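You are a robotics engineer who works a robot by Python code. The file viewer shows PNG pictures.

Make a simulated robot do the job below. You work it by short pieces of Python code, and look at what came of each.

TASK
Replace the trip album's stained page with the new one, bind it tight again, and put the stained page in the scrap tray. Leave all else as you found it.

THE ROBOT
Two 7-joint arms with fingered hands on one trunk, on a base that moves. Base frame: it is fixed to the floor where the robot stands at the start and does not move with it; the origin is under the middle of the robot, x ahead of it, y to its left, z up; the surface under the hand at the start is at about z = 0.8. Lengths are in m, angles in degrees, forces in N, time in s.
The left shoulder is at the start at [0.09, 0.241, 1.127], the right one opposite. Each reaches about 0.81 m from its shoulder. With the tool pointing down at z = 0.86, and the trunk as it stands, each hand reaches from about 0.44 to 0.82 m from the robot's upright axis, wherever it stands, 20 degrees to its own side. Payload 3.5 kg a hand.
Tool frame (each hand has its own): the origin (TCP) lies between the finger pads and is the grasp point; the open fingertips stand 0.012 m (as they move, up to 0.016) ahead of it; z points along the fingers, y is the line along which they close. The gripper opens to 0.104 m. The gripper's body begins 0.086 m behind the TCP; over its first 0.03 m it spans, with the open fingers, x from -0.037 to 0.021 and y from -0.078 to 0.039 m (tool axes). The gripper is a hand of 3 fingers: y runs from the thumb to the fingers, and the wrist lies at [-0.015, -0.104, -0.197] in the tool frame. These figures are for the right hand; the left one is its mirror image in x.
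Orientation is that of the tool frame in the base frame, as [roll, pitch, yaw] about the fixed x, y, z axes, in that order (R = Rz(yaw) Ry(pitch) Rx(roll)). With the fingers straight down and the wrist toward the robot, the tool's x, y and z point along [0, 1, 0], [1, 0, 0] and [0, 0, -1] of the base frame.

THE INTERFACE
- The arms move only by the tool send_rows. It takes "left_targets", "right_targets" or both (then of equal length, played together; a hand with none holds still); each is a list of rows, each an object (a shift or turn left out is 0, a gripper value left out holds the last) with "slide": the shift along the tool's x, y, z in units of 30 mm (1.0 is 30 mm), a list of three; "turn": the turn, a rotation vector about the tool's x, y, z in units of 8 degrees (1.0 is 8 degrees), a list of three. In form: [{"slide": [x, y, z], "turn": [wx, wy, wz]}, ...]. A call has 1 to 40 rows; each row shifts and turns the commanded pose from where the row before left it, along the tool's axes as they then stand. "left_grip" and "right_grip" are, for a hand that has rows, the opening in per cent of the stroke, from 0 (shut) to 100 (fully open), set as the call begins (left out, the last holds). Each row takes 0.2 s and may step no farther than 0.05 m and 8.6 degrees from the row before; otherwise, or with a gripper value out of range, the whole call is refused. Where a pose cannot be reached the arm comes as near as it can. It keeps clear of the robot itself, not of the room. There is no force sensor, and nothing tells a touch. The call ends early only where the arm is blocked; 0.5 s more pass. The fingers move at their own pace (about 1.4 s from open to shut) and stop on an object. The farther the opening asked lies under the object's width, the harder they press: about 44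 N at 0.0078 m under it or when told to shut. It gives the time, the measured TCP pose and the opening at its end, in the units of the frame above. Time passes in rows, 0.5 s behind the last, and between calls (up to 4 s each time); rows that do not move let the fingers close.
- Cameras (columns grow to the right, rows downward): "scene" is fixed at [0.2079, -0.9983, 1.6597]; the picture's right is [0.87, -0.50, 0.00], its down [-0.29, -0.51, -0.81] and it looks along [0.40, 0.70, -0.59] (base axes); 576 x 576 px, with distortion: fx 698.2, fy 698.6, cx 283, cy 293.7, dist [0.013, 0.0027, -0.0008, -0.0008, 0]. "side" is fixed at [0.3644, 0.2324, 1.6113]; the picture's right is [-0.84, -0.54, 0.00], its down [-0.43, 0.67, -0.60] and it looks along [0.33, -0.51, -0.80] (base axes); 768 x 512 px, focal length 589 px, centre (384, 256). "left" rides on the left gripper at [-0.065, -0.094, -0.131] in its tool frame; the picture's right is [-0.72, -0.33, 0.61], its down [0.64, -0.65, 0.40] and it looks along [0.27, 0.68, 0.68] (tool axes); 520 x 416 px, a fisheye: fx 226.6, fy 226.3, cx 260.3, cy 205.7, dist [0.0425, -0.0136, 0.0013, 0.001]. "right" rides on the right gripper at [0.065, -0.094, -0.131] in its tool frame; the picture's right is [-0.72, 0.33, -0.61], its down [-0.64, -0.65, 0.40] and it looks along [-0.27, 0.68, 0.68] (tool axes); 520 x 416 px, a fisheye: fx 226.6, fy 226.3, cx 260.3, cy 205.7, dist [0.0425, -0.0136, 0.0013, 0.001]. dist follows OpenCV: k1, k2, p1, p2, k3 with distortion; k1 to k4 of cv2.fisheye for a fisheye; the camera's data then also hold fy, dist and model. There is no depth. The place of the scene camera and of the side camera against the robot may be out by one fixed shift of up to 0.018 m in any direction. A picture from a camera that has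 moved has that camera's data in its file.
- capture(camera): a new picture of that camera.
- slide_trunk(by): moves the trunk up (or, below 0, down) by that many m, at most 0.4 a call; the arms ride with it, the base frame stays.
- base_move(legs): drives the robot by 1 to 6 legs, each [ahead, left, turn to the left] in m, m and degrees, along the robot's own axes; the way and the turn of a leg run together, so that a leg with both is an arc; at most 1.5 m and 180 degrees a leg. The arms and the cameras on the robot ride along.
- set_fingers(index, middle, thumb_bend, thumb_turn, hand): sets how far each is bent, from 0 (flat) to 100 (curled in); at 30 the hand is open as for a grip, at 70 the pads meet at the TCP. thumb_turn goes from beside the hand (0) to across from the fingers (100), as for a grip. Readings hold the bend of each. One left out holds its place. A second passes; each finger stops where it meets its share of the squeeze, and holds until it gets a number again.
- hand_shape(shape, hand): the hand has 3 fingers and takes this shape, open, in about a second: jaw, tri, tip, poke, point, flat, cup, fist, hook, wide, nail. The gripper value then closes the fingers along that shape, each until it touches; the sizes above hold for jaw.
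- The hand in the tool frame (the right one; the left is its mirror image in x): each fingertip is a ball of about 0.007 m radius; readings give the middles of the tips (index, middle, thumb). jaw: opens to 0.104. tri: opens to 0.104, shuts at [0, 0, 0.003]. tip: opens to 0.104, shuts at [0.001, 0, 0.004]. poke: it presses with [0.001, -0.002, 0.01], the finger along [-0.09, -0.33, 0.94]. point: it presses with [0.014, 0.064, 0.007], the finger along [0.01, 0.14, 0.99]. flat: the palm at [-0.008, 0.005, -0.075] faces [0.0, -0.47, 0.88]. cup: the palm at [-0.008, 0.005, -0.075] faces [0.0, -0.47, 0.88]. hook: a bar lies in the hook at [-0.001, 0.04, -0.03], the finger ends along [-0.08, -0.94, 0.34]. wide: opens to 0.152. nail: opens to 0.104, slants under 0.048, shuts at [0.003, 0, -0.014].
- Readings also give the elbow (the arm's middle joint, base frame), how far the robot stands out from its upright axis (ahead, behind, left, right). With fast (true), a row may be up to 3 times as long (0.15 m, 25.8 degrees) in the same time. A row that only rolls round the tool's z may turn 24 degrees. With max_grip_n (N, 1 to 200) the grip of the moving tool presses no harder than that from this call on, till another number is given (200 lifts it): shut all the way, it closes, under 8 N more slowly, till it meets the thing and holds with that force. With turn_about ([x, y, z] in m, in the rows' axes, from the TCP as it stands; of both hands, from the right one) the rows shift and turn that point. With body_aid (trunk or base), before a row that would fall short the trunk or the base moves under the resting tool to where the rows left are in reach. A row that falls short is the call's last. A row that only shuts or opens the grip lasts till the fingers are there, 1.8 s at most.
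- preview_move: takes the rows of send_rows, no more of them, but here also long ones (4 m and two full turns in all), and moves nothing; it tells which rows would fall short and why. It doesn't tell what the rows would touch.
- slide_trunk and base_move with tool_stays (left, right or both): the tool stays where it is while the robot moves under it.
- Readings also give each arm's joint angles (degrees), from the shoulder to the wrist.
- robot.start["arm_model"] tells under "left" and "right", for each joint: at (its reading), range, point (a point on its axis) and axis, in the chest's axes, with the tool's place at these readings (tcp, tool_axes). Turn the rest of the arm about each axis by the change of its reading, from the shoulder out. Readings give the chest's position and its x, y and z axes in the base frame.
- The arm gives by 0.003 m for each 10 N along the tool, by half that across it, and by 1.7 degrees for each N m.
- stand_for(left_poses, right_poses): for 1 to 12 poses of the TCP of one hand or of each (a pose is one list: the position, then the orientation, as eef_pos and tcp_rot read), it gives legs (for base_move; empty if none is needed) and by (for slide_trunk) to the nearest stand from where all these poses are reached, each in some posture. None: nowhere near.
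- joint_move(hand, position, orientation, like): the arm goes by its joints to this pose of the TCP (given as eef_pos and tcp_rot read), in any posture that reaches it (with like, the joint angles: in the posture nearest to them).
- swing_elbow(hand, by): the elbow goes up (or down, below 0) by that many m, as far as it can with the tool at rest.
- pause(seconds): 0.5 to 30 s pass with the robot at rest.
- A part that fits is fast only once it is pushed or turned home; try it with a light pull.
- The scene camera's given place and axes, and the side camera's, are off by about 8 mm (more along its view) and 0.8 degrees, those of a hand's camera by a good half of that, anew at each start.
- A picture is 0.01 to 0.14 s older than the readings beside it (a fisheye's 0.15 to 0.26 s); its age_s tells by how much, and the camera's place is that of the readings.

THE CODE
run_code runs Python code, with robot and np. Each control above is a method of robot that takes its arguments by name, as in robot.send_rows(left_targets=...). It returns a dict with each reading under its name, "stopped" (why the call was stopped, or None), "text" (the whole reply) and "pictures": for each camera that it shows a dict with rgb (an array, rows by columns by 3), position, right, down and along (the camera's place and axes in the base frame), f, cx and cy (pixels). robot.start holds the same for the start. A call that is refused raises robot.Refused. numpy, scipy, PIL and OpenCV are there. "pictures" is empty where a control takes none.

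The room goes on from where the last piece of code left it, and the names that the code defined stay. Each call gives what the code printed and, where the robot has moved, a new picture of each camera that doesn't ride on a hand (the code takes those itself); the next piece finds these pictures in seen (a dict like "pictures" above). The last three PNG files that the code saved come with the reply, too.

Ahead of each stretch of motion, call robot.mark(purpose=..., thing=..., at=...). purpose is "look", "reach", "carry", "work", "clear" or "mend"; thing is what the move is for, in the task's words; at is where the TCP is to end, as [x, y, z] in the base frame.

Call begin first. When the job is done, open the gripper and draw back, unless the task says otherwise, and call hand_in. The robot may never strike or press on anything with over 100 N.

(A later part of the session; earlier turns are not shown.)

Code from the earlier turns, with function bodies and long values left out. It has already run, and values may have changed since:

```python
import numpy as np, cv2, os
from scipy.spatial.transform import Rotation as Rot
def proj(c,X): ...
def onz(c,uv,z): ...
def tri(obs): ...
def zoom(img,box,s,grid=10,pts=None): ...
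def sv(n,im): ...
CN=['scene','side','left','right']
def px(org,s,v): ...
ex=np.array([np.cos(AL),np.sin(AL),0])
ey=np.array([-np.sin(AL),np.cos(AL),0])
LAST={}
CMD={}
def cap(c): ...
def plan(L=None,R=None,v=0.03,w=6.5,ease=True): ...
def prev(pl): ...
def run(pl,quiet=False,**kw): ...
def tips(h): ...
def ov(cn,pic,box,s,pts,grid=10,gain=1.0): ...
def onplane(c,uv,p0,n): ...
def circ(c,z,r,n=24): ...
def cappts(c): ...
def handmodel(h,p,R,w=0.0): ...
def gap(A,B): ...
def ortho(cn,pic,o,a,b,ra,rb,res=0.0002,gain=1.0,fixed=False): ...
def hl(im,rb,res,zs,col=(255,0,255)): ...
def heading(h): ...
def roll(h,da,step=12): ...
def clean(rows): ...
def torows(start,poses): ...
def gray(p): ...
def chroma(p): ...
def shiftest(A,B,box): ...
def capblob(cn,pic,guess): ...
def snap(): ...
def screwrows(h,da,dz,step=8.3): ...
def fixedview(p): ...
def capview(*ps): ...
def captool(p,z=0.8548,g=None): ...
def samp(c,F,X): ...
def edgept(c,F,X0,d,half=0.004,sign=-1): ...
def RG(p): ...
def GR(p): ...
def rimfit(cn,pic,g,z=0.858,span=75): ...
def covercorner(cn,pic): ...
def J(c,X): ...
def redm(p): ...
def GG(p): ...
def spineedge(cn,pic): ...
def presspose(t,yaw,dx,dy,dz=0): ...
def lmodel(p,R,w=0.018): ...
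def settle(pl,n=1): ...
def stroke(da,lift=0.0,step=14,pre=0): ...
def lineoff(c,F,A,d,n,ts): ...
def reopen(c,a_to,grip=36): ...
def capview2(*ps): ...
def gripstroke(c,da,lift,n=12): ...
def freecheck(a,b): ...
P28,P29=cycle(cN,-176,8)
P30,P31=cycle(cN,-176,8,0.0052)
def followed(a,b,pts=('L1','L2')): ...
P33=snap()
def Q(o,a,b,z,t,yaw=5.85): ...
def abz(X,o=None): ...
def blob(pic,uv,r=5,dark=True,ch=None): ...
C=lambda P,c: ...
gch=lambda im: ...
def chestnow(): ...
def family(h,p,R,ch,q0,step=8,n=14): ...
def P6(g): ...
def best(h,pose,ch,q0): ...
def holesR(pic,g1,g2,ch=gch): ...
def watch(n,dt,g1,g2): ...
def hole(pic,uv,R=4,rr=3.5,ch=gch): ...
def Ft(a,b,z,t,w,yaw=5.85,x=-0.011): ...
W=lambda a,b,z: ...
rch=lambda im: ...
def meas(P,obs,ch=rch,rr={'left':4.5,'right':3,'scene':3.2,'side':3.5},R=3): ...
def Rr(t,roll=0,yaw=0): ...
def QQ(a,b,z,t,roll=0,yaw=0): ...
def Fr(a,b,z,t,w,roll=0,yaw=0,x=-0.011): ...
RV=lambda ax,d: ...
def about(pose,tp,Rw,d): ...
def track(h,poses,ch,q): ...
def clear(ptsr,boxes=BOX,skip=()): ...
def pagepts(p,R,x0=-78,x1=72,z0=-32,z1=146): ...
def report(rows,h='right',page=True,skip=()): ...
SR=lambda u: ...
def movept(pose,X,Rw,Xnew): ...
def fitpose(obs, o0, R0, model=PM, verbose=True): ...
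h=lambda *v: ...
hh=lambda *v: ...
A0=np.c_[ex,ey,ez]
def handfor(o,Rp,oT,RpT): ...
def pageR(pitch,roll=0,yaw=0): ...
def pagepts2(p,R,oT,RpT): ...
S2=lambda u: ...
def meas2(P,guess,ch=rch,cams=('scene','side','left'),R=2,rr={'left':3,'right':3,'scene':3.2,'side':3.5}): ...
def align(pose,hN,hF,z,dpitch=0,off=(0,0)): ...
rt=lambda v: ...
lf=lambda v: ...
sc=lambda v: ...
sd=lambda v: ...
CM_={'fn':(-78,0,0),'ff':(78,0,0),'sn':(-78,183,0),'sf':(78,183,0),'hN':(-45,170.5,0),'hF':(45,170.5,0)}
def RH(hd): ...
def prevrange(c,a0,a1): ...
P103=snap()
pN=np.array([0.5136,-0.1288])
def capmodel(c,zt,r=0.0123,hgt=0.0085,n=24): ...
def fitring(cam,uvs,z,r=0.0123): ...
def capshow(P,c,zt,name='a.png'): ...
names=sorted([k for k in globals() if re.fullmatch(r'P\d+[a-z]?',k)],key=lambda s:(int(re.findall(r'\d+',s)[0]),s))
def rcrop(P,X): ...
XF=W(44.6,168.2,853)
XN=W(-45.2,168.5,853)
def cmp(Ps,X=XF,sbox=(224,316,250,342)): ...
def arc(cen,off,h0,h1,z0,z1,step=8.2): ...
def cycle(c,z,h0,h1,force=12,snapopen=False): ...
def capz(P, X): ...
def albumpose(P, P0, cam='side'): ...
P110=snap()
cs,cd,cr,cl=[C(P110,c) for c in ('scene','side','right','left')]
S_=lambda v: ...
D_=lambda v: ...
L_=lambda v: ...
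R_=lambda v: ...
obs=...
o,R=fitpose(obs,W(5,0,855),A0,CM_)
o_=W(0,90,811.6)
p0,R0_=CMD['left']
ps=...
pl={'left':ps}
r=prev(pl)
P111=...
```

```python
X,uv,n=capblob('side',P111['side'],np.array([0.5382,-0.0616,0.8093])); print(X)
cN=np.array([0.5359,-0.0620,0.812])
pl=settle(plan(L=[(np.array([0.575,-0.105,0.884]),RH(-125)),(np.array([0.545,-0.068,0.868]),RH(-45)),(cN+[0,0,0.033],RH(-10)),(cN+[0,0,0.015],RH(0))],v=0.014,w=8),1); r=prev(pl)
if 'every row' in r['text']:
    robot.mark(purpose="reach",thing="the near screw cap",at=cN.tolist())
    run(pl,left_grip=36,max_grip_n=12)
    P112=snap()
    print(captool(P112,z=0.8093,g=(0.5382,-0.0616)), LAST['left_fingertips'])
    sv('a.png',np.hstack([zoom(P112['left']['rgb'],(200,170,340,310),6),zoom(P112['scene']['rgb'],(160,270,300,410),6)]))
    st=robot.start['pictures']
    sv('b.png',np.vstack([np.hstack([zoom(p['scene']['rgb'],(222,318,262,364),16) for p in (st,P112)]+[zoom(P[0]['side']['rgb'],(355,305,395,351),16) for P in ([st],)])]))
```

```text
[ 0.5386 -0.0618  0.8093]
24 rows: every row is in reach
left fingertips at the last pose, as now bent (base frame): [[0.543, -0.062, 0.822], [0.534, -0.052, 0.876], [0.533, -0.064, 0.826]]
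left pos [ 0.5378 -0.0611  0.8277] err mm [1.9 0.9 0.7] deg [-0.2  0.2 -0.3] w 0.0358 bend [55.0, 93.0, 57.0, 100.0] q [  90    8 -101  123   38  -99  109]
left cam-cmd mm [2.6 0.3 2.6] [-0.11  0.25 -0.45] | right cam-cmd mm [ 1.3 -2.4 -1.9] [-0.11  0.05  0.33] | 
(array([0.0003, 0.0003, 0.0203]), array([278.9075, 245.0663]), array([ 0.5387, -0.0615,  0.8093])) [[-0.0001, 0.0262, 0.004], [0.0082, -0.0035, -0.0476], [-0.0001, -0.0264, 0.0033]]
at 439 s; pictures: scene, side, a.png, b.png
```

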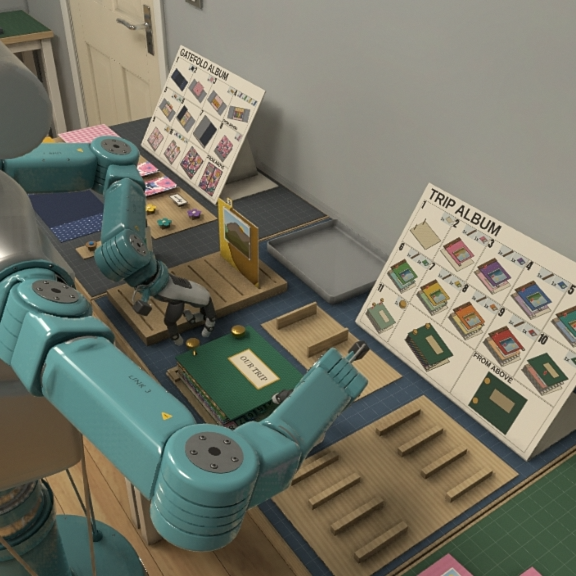

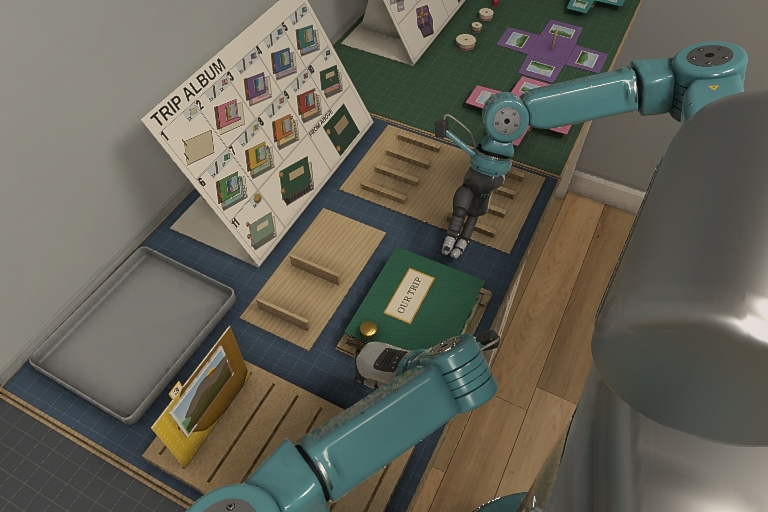

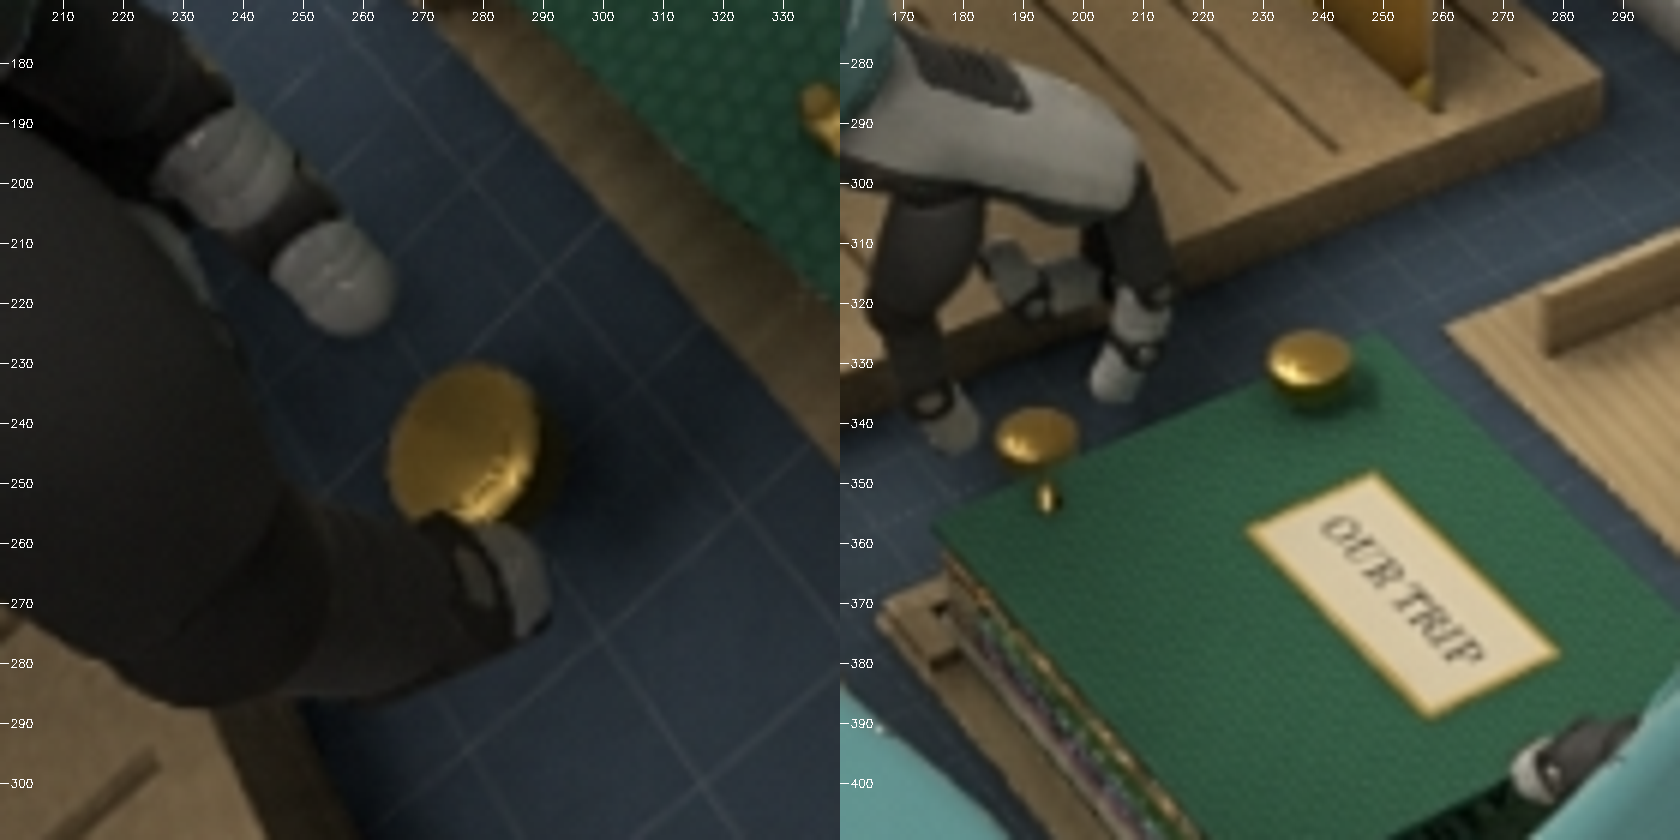

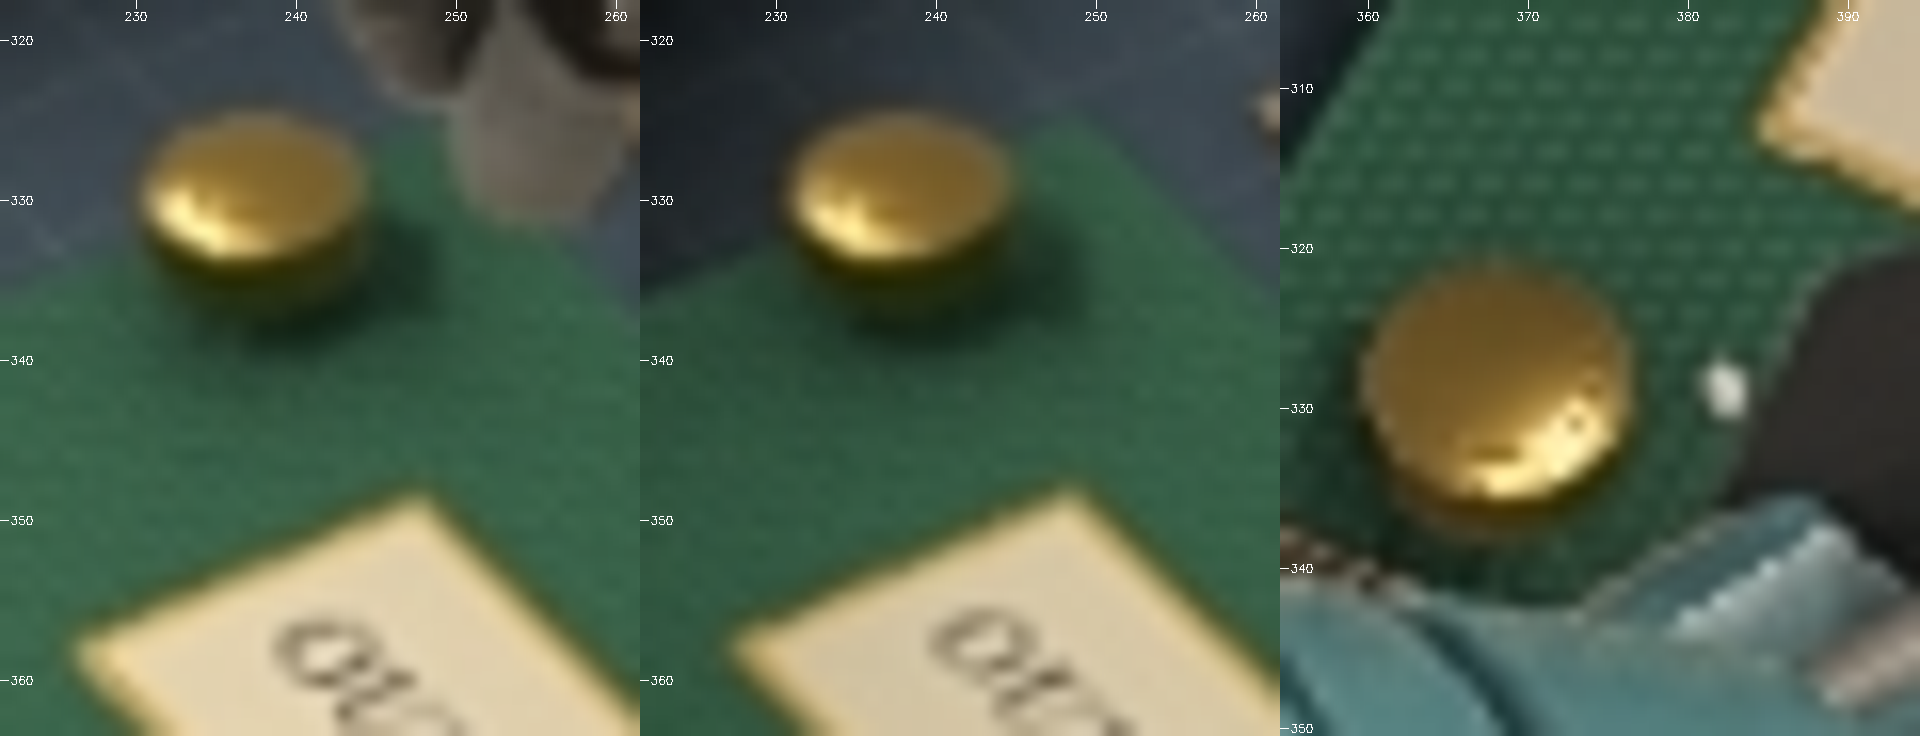

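```python
def avgpics(n=6):
    return {c:np.mean([cap(c)['rgb'].astype(np.float32) for _ in range(n)],0) for c in ('scene','side')}
def goldm(im):
    a=im.astype(np.float32)+6
    return np.clip((a[...,0]/a[...,2]-1.0),0,1.0)*0+np.clip((a[...,0]-a[...,2])/(a[...,0]+a[...,2]),0,0.35)
def d3(A,B,X,half={'scene':9,'side':10},feat=lambda im:im[...,0].astype(np.float32)):
    Js=[];ds=[]
    for c in ('scene','side'):
        cam=C(P112,c); u=np.round(proj(cam,X)[0]).astype(int); h_=half[c]
        d=shiftest(feat(A[c]),feat(B[c]),(u[0]-h_,u[1]-h_,u[0]+h_+1,u[1]+h_+1)); ds+=list(d); Js.append(J(cam,X))
    Js=np.vstack(Js); s,res=np.linalg.lstsq(Js,np.array(ds),rcond=None)[:2]
    return np.round(ds,2),np.round(s@A0,2),np.round(Js@s-ds,2)
print(J(C(P112,'scene'),XF))
A_={c:st[c]['rgb'] for c in ('scene','side')}; B_=avgpics()
for f in (lambda im:im[...,0].astype(np.float32),lambda im:np.sqrt(im[...,0].astype(np.float32)),goldm):
    print('capF',d3(A_,B_,W(45.2,168.5,856),feat=f))
for X in (W(41,31,844),W(-4,31,844),W(41,127,844)): print('label',d3(A_,B_,X,half={'scene':5,'side':5}))
for k in names[:16]:
    P=globals()[k]
    try: print(k,d3(A_,{c:P[c]['rgb'] for c in('scene','side')},W(45.2,168.5,856),feat=lambda im:np.sqrt(im[...,0].astype(np.float32))))
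    except Exception as e: pass
```

```text
[[ 0.4689 -0.2895 -0.0162]
 [-0.196  -0.2896 -0.4262]]
capF (array([ 0.59,  0.1 , -0.14, -0.47]), array([ 0.61, -0.78, -0.14]), array([-0.06,  0.03, -0.04, -0.04]))
capF (array([ 0.65,  0.1 , -0.12, -0.55]), array([ 0.63, -0.9 , -0.09]), array([-0.07,  0.04, -0.05, -0.04]))
capF (array([ 0.21, -0.1 ,  0.  , -0.47]), array([ 0.17, -0.48,  0.47]), array([ 0.02, -0.01,  0.01,  0.01]))
label (array([ 1.49, -0.6 , -1.6 , -0.73]), array([ 2.92, -0.46, -0.05]), array([ 0., -0.,  0.,  0.]))
label (array([ 1.78, -0.61, -1.65, -0.89]), array([ 3.09, -0.75, -0.03]), array([-0.05,  0.03, -0.04, -0.03]))
label (array([ 0.95, -0.32, -1.12, -0.57]), array([ 1.95, -0.34, -0.06]), array([ 0.03, -0.02,  0.02,  0.02]))
P1 (array([ 0.  , -0.  , -0.05, -0.02]), array([ 0.05,  0.01, -0.  ]), array([ 0.02, -0.01,  0.01,  0.01]))
P2 (array([ 0.02, -0.08,  0.57,  0.26]), array([-0.6 , -0.01,  0.13]), array([-0.28,  0.16, -0.19, -0.18]))
P3 (array([ 0.11,  0.06, -3.63,  1.3 ]), array([ 3.93,  2.84, -3.04]), array([ 0.7 , -0.4 ,  0.48,  0.46]))
P4 (array([ 1.01, -1.09, -4.57, -0.53]), array([ 5.65,  1.91, -0.5 ]), array([ 0.83, -0.47,  0.56,  0.54]))
P5 (array([ 1.06, -0.61, -3.56,  1.58]), array([ 4.56,  2.92, -2.79]), array([-0.,  0., -0., -0.]))
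P7 (array([0.86, 0.06, 0.46, 0.24]), array([ 0.15, -0.59, -0.63]), array([-0.58,  0.33, -0.4 , -0.38]))
P8 (array([ 4.89, -8.63,  0.73, -1.12]), array([ 2.82,  1.43, 12.02]), array([-4.33,  2.48, -2.96, -2.82]))
P9 (array([ 6.09, -4.07,  0.48, -1.27]), array([ 4.05, -2.41,  4.12]), array([-3.57,  2.05, -2.44, -2.32]))
P10 (array([ 6.03, -4.1 ,  4.41, -2.07]), array([-0.17, -5.01,  6.75]), array([-4.53,  2.59, -3.09, -2.95]))
P11 (array([ 6.32, -4.2 , -0.47, -2.64]), array([ 5.28, -3.21,  5.03]), array([-3.02,  1.73, -2.06, -1.96]))
P12 (array([ 0.39, -0.24,  2.18, -2.44]), array([-1.98, -3.32,  3.42]), array([-0.19,  0.11, -0.13, -0.13]))
P13 (array([ 0.28, -0.31, -0.61, -0.2 ]), array([0.86, 0.16, 0.23]), array([ 0.04, -0.02,  0.03,  0.03]))
P14 (array([ 0.19, -0.27, -0.44, -0.15]), array([0.61, 0.15, 0.25]), array([ 0.02, -0.01,  0.02,  0.02]))
P15 (array([ 0.4 , -0.28, -0.73, -0.27]), array([1.08, 0.06, 0.12]), array([ 0.05, -0.03,  0.04,  0.03]))
P16 (array([ 0.16, -0.25, -0.26,  0.22]), array([ 0.39,  0.39, -0.03]), array([-0.12,  0.07, -0.08, -0.08]))
at 439 s; pictures: none, as the robot has not moved
```

```python
cN=np.array([0.5365,-0.0622,0.8115])
pl=plan(L=[(cN,RH(0))],v=0.006); run(pl)
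run({'left':[CMD['left']]*2},left_grip=0,max_grip_n=12)
P113=snap(); print(LAST['left_fingertips'],LAST['left_width'])
# near post now, from the picture with the clearest view
X,res=tri([(C(P111,'left'),px((170,90),4,(413,389))),(C(P111,'side'),px((325,235),5,(1452-960,615))),(C(P111,'scene'),px((155,300),6,(238,325)))]); print(abz(X),res)
assert 0.016<LAST['left_width']<0.023
pN=np.array([0.5140,-0.1280])
pl=settle(plan(L=[(cN+[0,0,0.035],RH(1)),(np.array([0.532,-0.076,0.876]),RH(3)),(np.array([*pN,0.876]),RH(7))],v=0.016,w=7),1); r=prev(pl)
if 'every row' in r['text']:
    robot.mark(purpose="carry",thing="the near screw cap, onto its post",at=[*pN,0.860])
    run(pl)
    P114=snap(); print(LAST['left_fingertips'])
    cmp((P28,P31,P114),X=XN,sbox=(180,331,206,357))
    pts=[W(-45.2,168.3,z) for z in (844,852,862,872)]
    sv('b.png',np.hstack([ov('left',P114['left'],(235,205,325,295),9,pts,gain=1.4),ov('scene',P114['scene'],(168,315,222,369),15,pts,gain=1.4)]))
```

```text
left pos [ 0.5389 -0.061   0.8126] err mm [2.4 1.2 1.1] deg [-0.2  0.2 -0.4] w 0.0364 bend [55.0, 93.0, 57.0, 100.0] q [  88    8 -103  122   36  -97  109]
left pos [ 0.539  -0.0607  0.8129] err mm [2.5 1.5 1.4] deg [-0.2  0.1 -0.4] w 0.015 bend [63.0, 98.0, 63.0, 100.0] q [  88    8 -103  122   36  -97  109]
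left cam-cmd mm [3. 1. 1.] [ 0.02  0.22 -0.5 ] | right cam-cmd mm [ 1.2 -2.4 -2. ] [-0.11  0.05  0.33] | 
[[-0.001, 0.0135, 0.0036], [0.0077, -0.0033, -0.0546], [-0.0002, -0.0178, 0.0029]] 0.015
[[-45.  168.1 844. ]] [[0.3, -0.0], [0.3, -0.0], [0.2, -0.1]]
Traceback (most recent call last):
  File "code176", line 7, in <module>
    assert 0.016<LAST['left_width']<0.023
           ^^^^^^^^^^^^^^^^^^^^^^^^^^^^^^
AssertionError
at 442 s; pictures: scene, side
```

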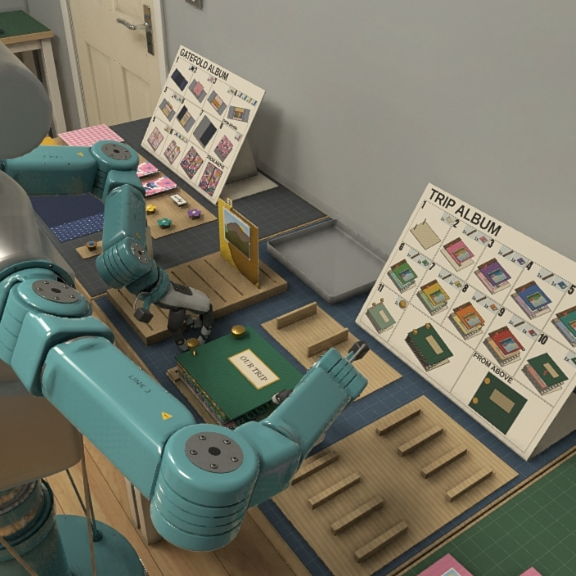

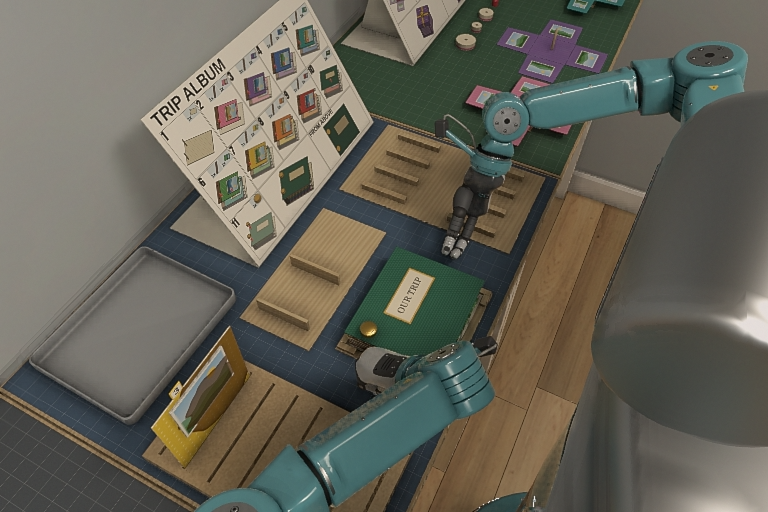

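```python
sv('a.png',np.hstack([ov('left',P['left'],(240,205,305,270),9,[],gain=1.6) for P in (P103,P113,P29)]))
sv('b.png',ov('scene',P113['scene'],(170,320,220,365),14,[],gain=1.4))
```

```text
at 442 s; pictures: a.png, b.png
```

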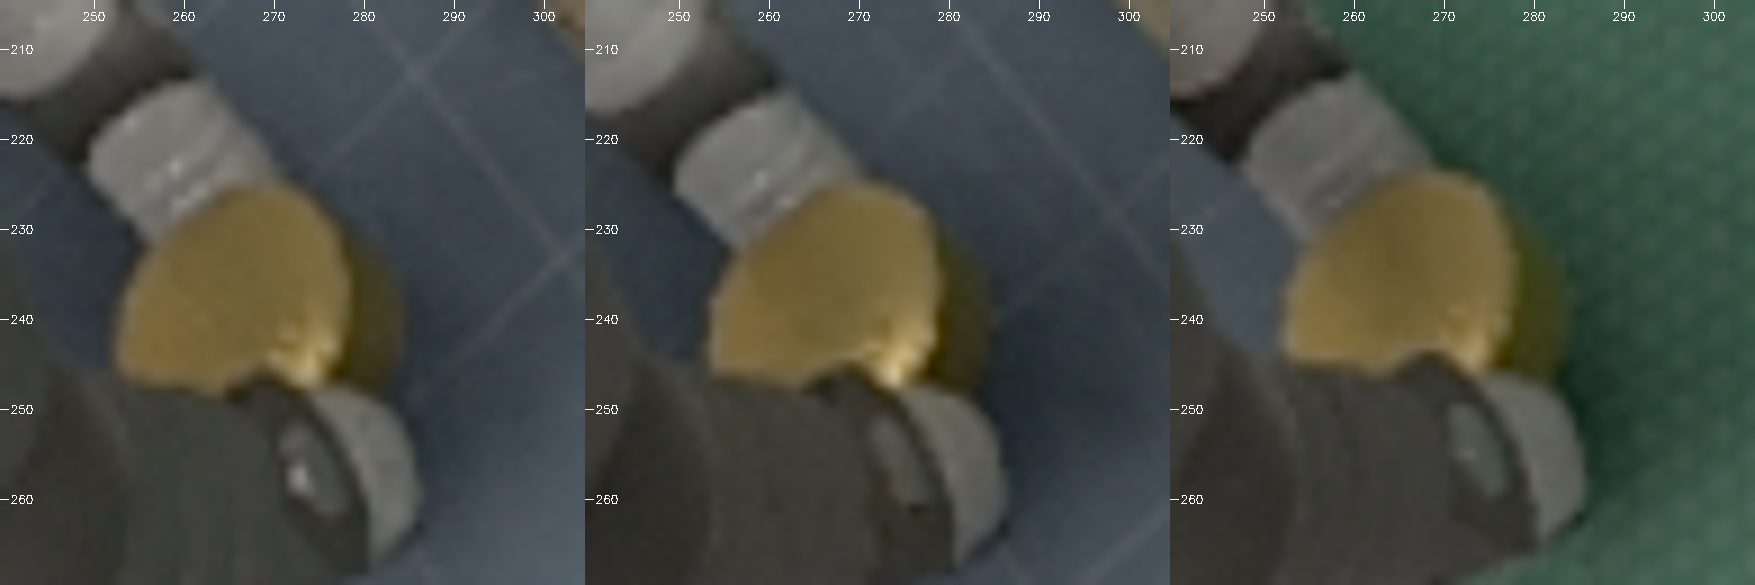

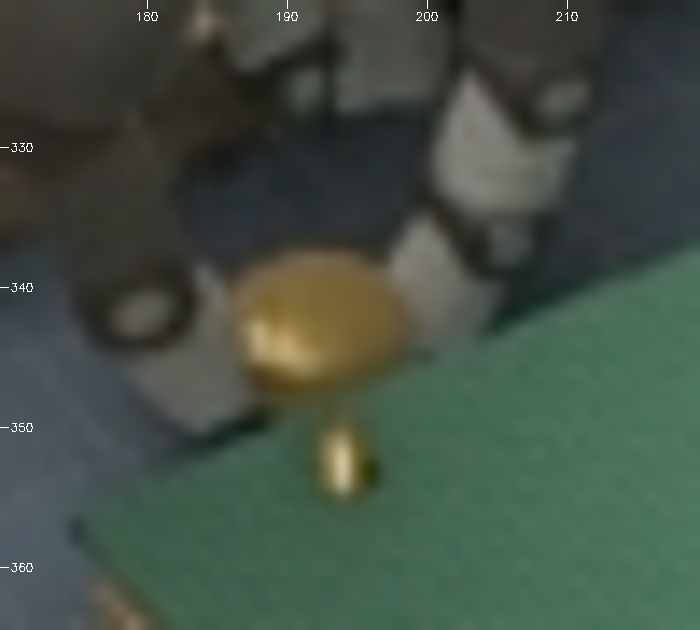

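```python
pN=np.array([0.5150,-0.1283])
pl=settle(plan(L=[(cN+[0,0,0.035],RH(1)),(np.array([0.532,-0.076,0.874]),RH(3)),(np.array([*pN,0.872]),RH(7))],v=0.016,w=7),1); r=prev(pl)
if 'every row' in r['text']:
    robot.mark(purpose="carry",thing="the near screw cap, onto its post",at=[*pN,0.860])
    run(pl)
    P114=snap(); print(LAST['left_fingertips'])
    cmp((P28,P31,P114),X=XN,sbox=(180,331,206,357))
    pts=[W(-45.0,168.1,z) for z in (844,852,862,872)]
    sv('b.png',np.hstack([ov('left',P114['left'],(235,205,325,295),9,pts,gain=1.4),ov('scene',P114['scene'],(168,315,222,369),15,pts,gain=1.4)]))
```

```text
10 rows: every row is in reach
left fingertips at the last pose, as now bent (base frame): [[0.53, -0.127, 0.868], [0.512, -0.12, 0.927], [0.498, -0.129, 0.87]]
left pos [ 0.5167 -0.1267  0.8722] err mm [1.7 1.6 0.2] deg [ 0.4  0.  -0.5] w 0.0156 bend [64.0, 100.0, 62.0, 100.0] q [  92   -8  -95  114   48 -110  117]
left cam-cmd mm [2.7 0.5 0.9] [ 0.39  0.17 -0.42] | right cam-cmd mm [ 1.2 -2.4 -1.9] [-0.11  0.05  0.34] | 
[[-0.001, 0.0135, 0.0036], [0.0089, -0.0026, -0.0587], [-0.0002, -0.0178, 0.0029]]
at 444 s; pictures: scene, side, a.png, b.png
```

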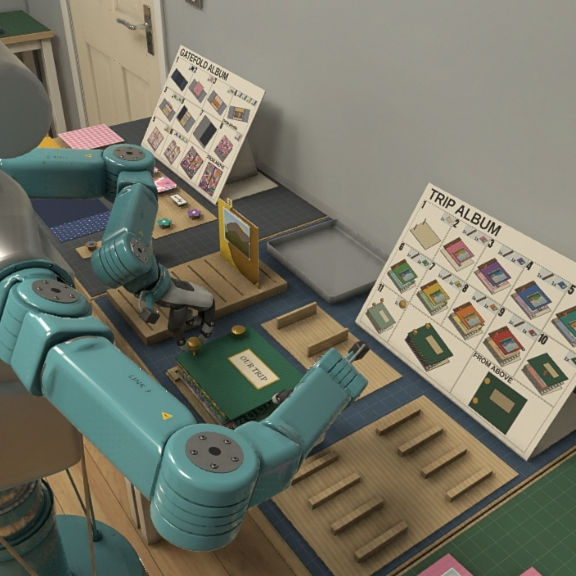

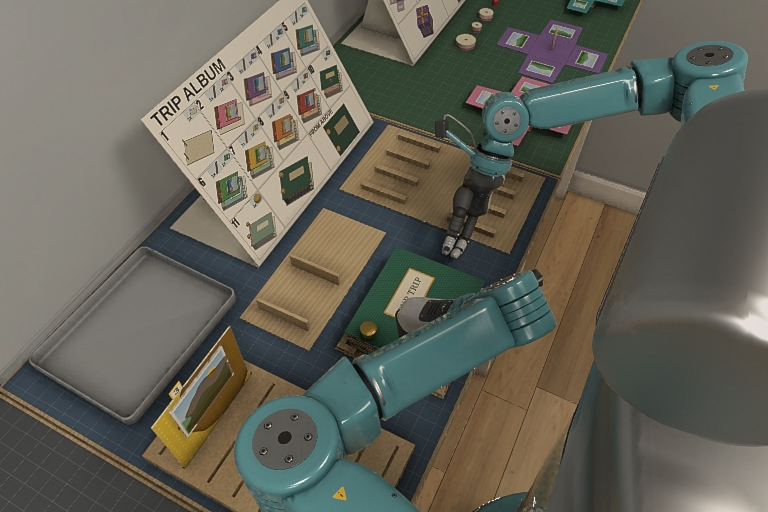

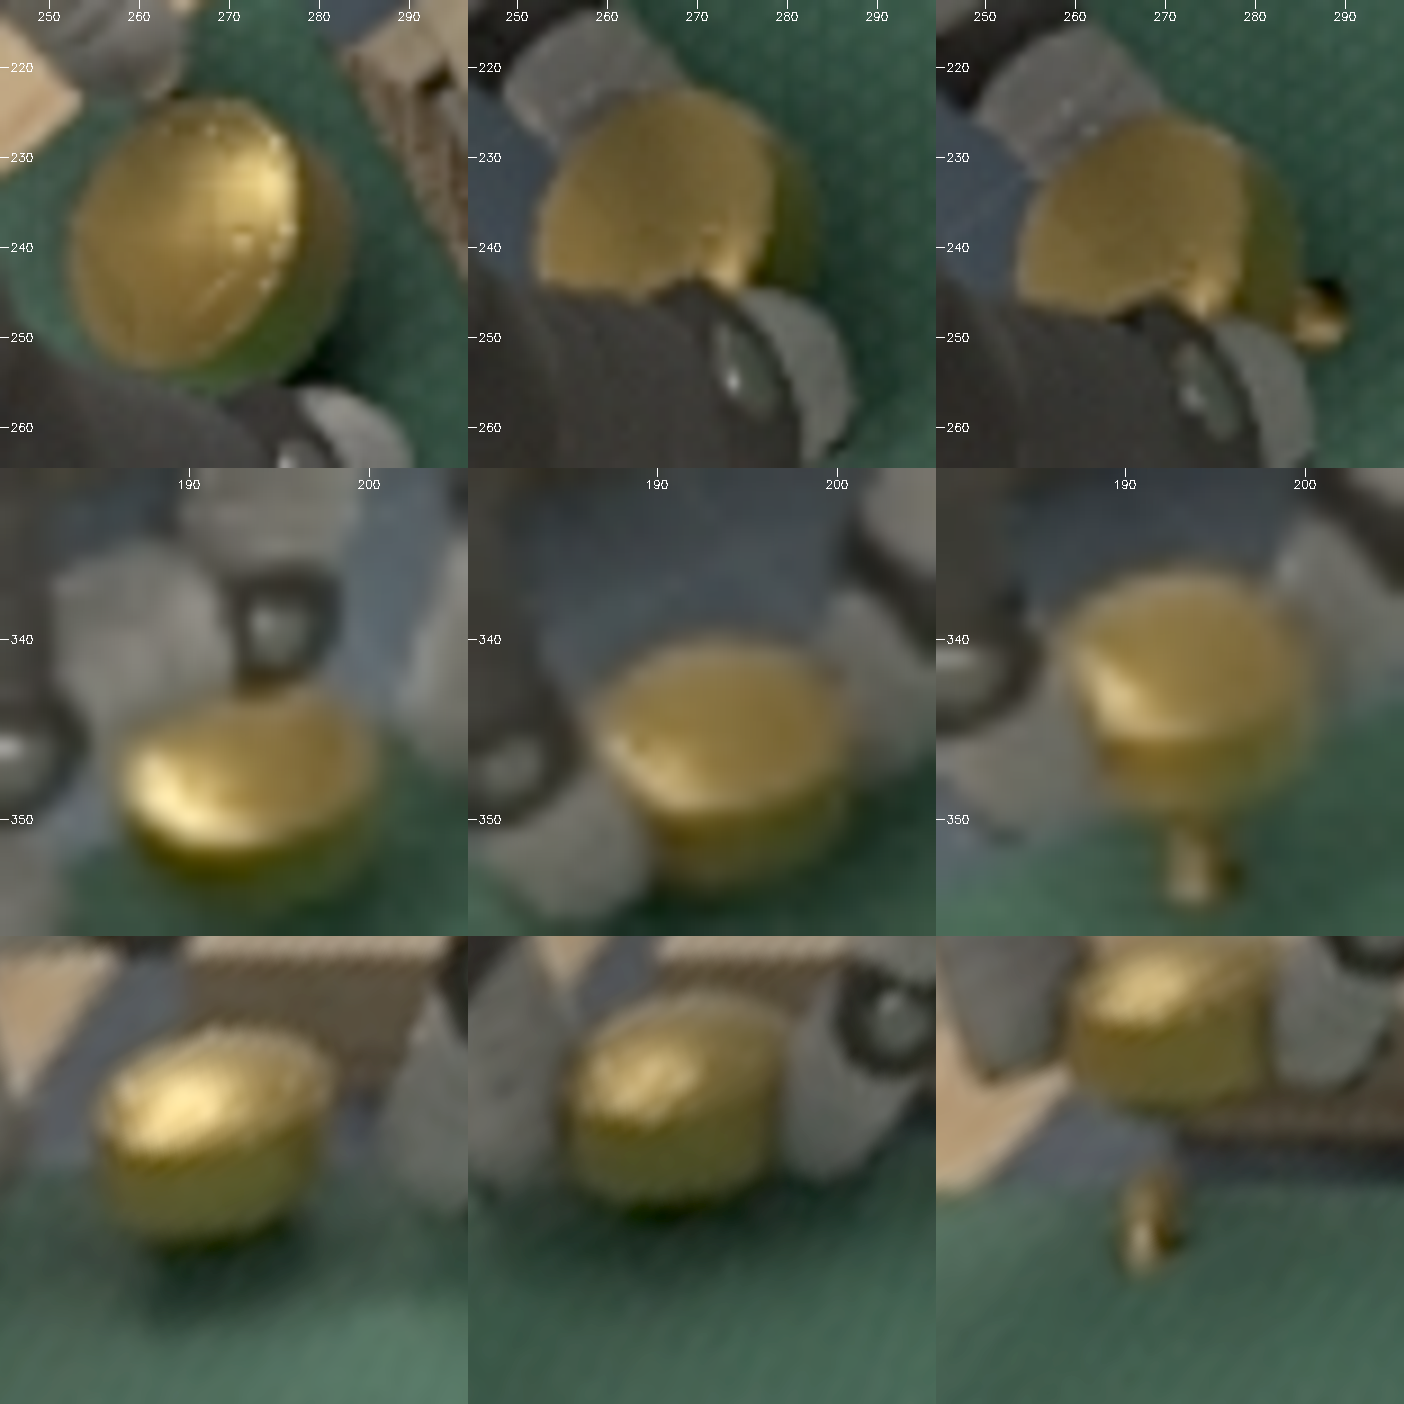

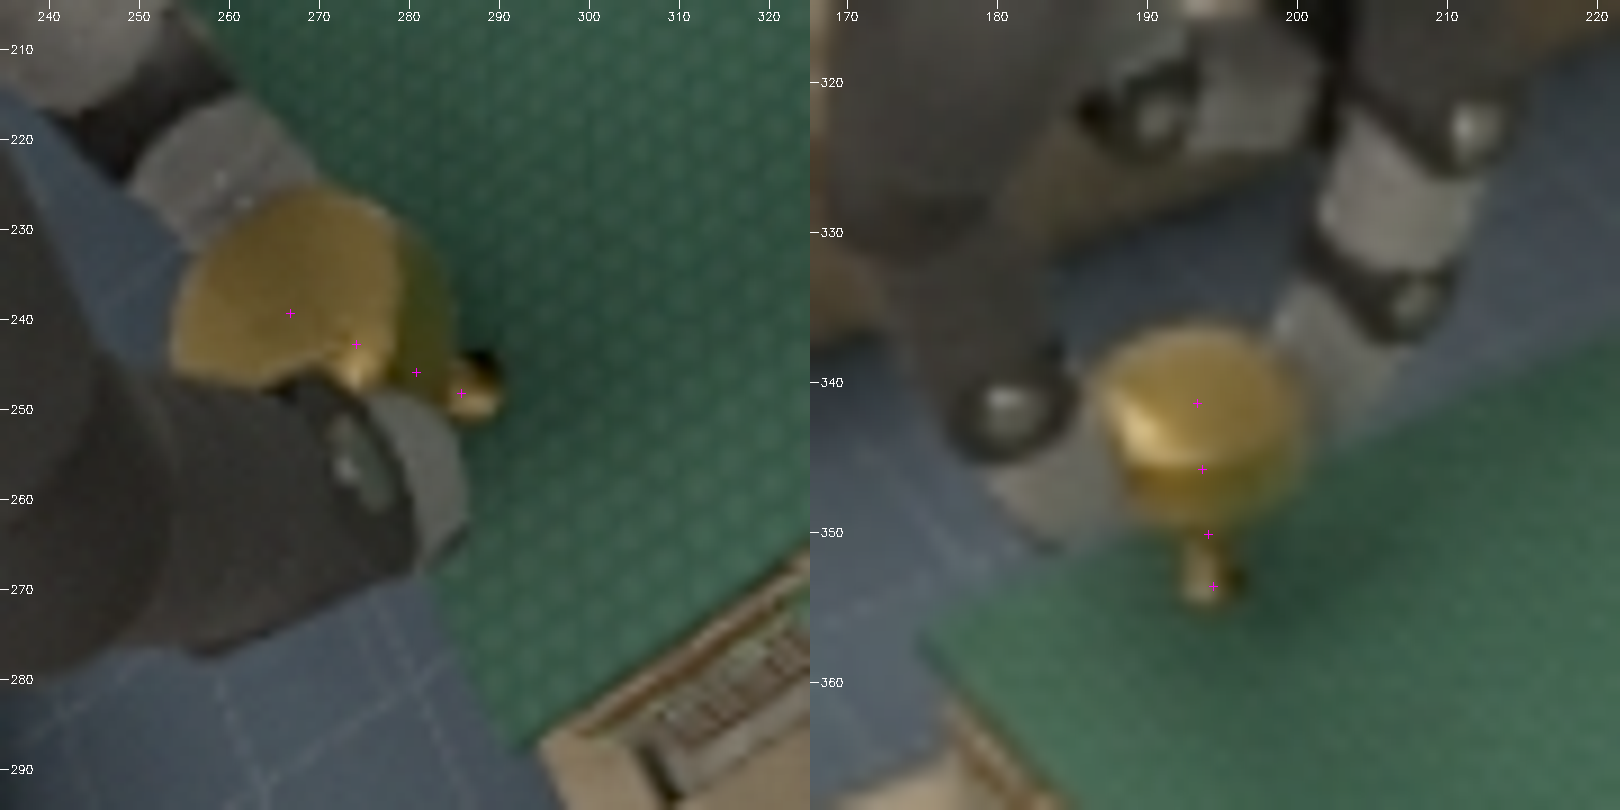

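```python
pN=np.array([0.5134,-0.1295])
pl=settle(plan(L=[(np.array([*pN,0.868]),RH(7)),(np.array([*pN,0.8645]),RH(7))],v=0.004,w=7),1); run(pl)
P115=snap(); print(LAST['left_fingertips'])
cmp((P29,P33,P114,P115),X=XN,sbox=(180,331,206,357))
```

```text
left pos [ 0.5151 -0.1293  0.8653] err mm [1.7 0.2 0.8] deg [ 0.3  0.1 -0.7] w 0.0155 bend [63.0, 100.0, 62.0, 100.0] q [  92   -9  -96  114   47 -109  117]
left cam-cmd mm [3.2 0.4 0.4] [ 0.14  0.11 -0.5 ] | right cam-cmd mm [ 1.2 -2.4 -1.8] [-0.11  0.04  0.33] | 
[[-0.0001, 0.0139, 0.0042], [0.0089, -0.0026, -0.0587], [-0.0016, -0.0181, 0.0027]]
at 445 s; pictures: scene, side, a.png
```

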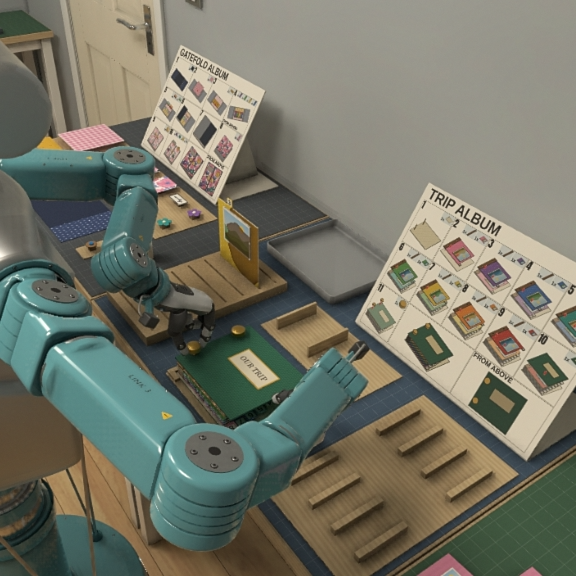

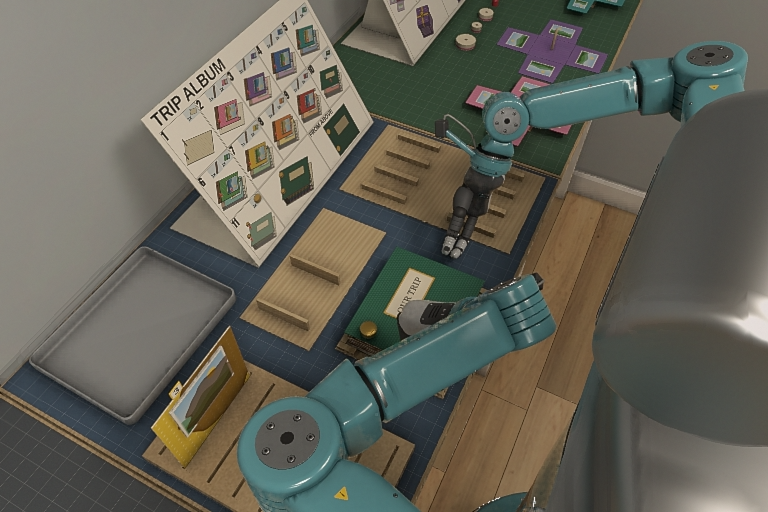

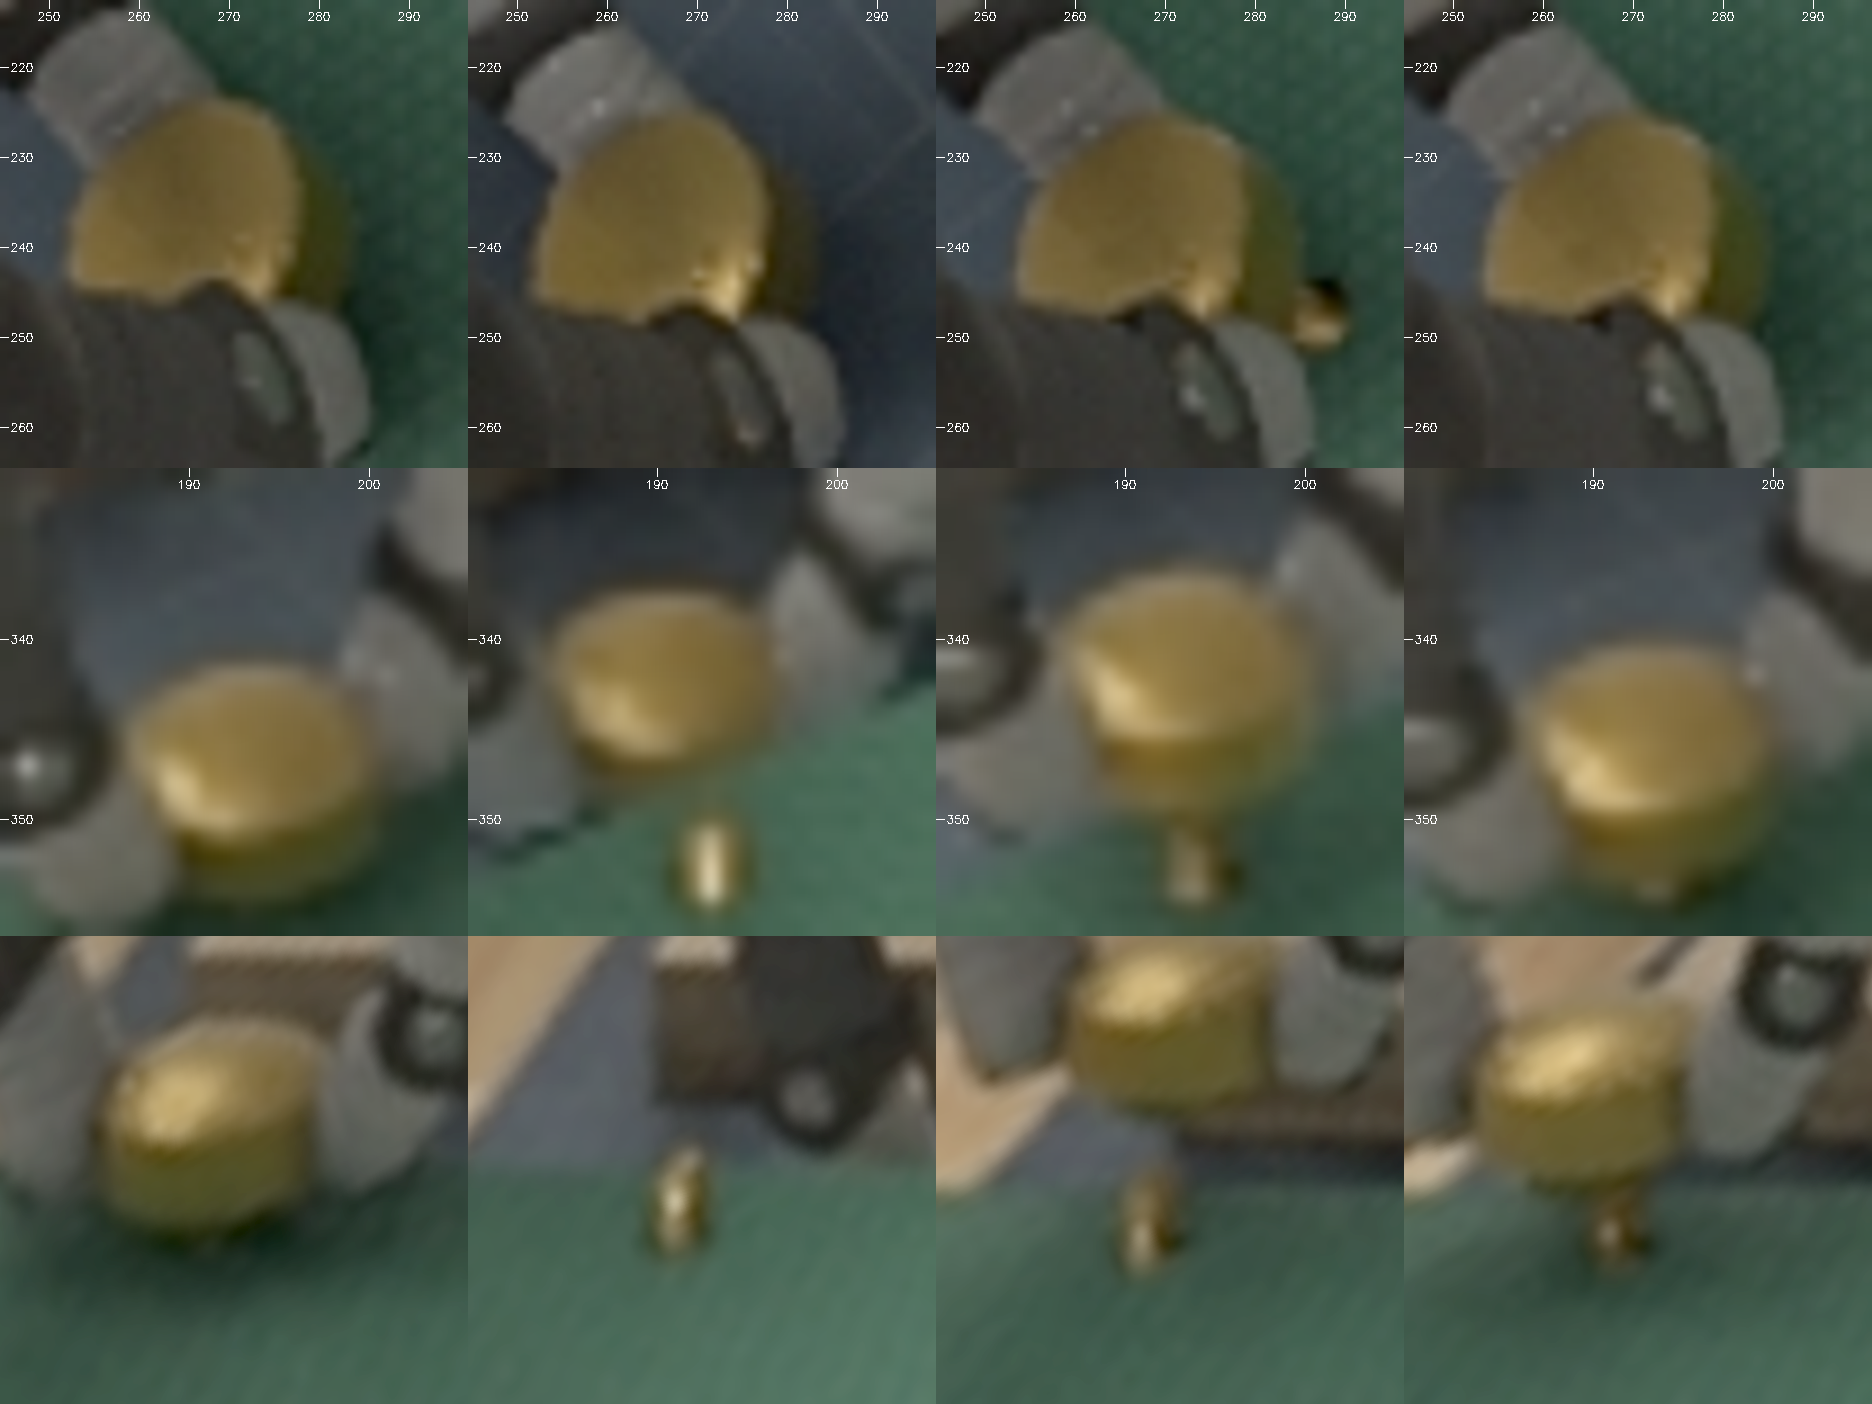

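```python
P116=snap(); print([(c,P116[c].get('age_s')) for c in CN],[(c,P114[c].get('age_s')) for c in CN])
cmp((P29,P114,P115,P116),X=XN,sbox=(180,331,206,357))
sv('b.png',np.hstack([ov('right',P['right'],(150,325,200,375),12,[],gain=1.5) for P in (P114,P115,P116)]))
```

```text
left cam-cmd mm [3.2 0.4 0.4] [ 0.14  0.11 -0.5 ] | right cam-cmd mm [ 1.2 -2.4 -1.8] [-0.11  0.04  0.33] | 
[('scene', 0.092), ('side', 0.097), ('left', 0.209), ('right', 0.239)] [('scene', 0.105), ('side', 0.11), ('left', 0.189), ('right', 0.253)]
at 445 s; pictures: a.png, b.png
```

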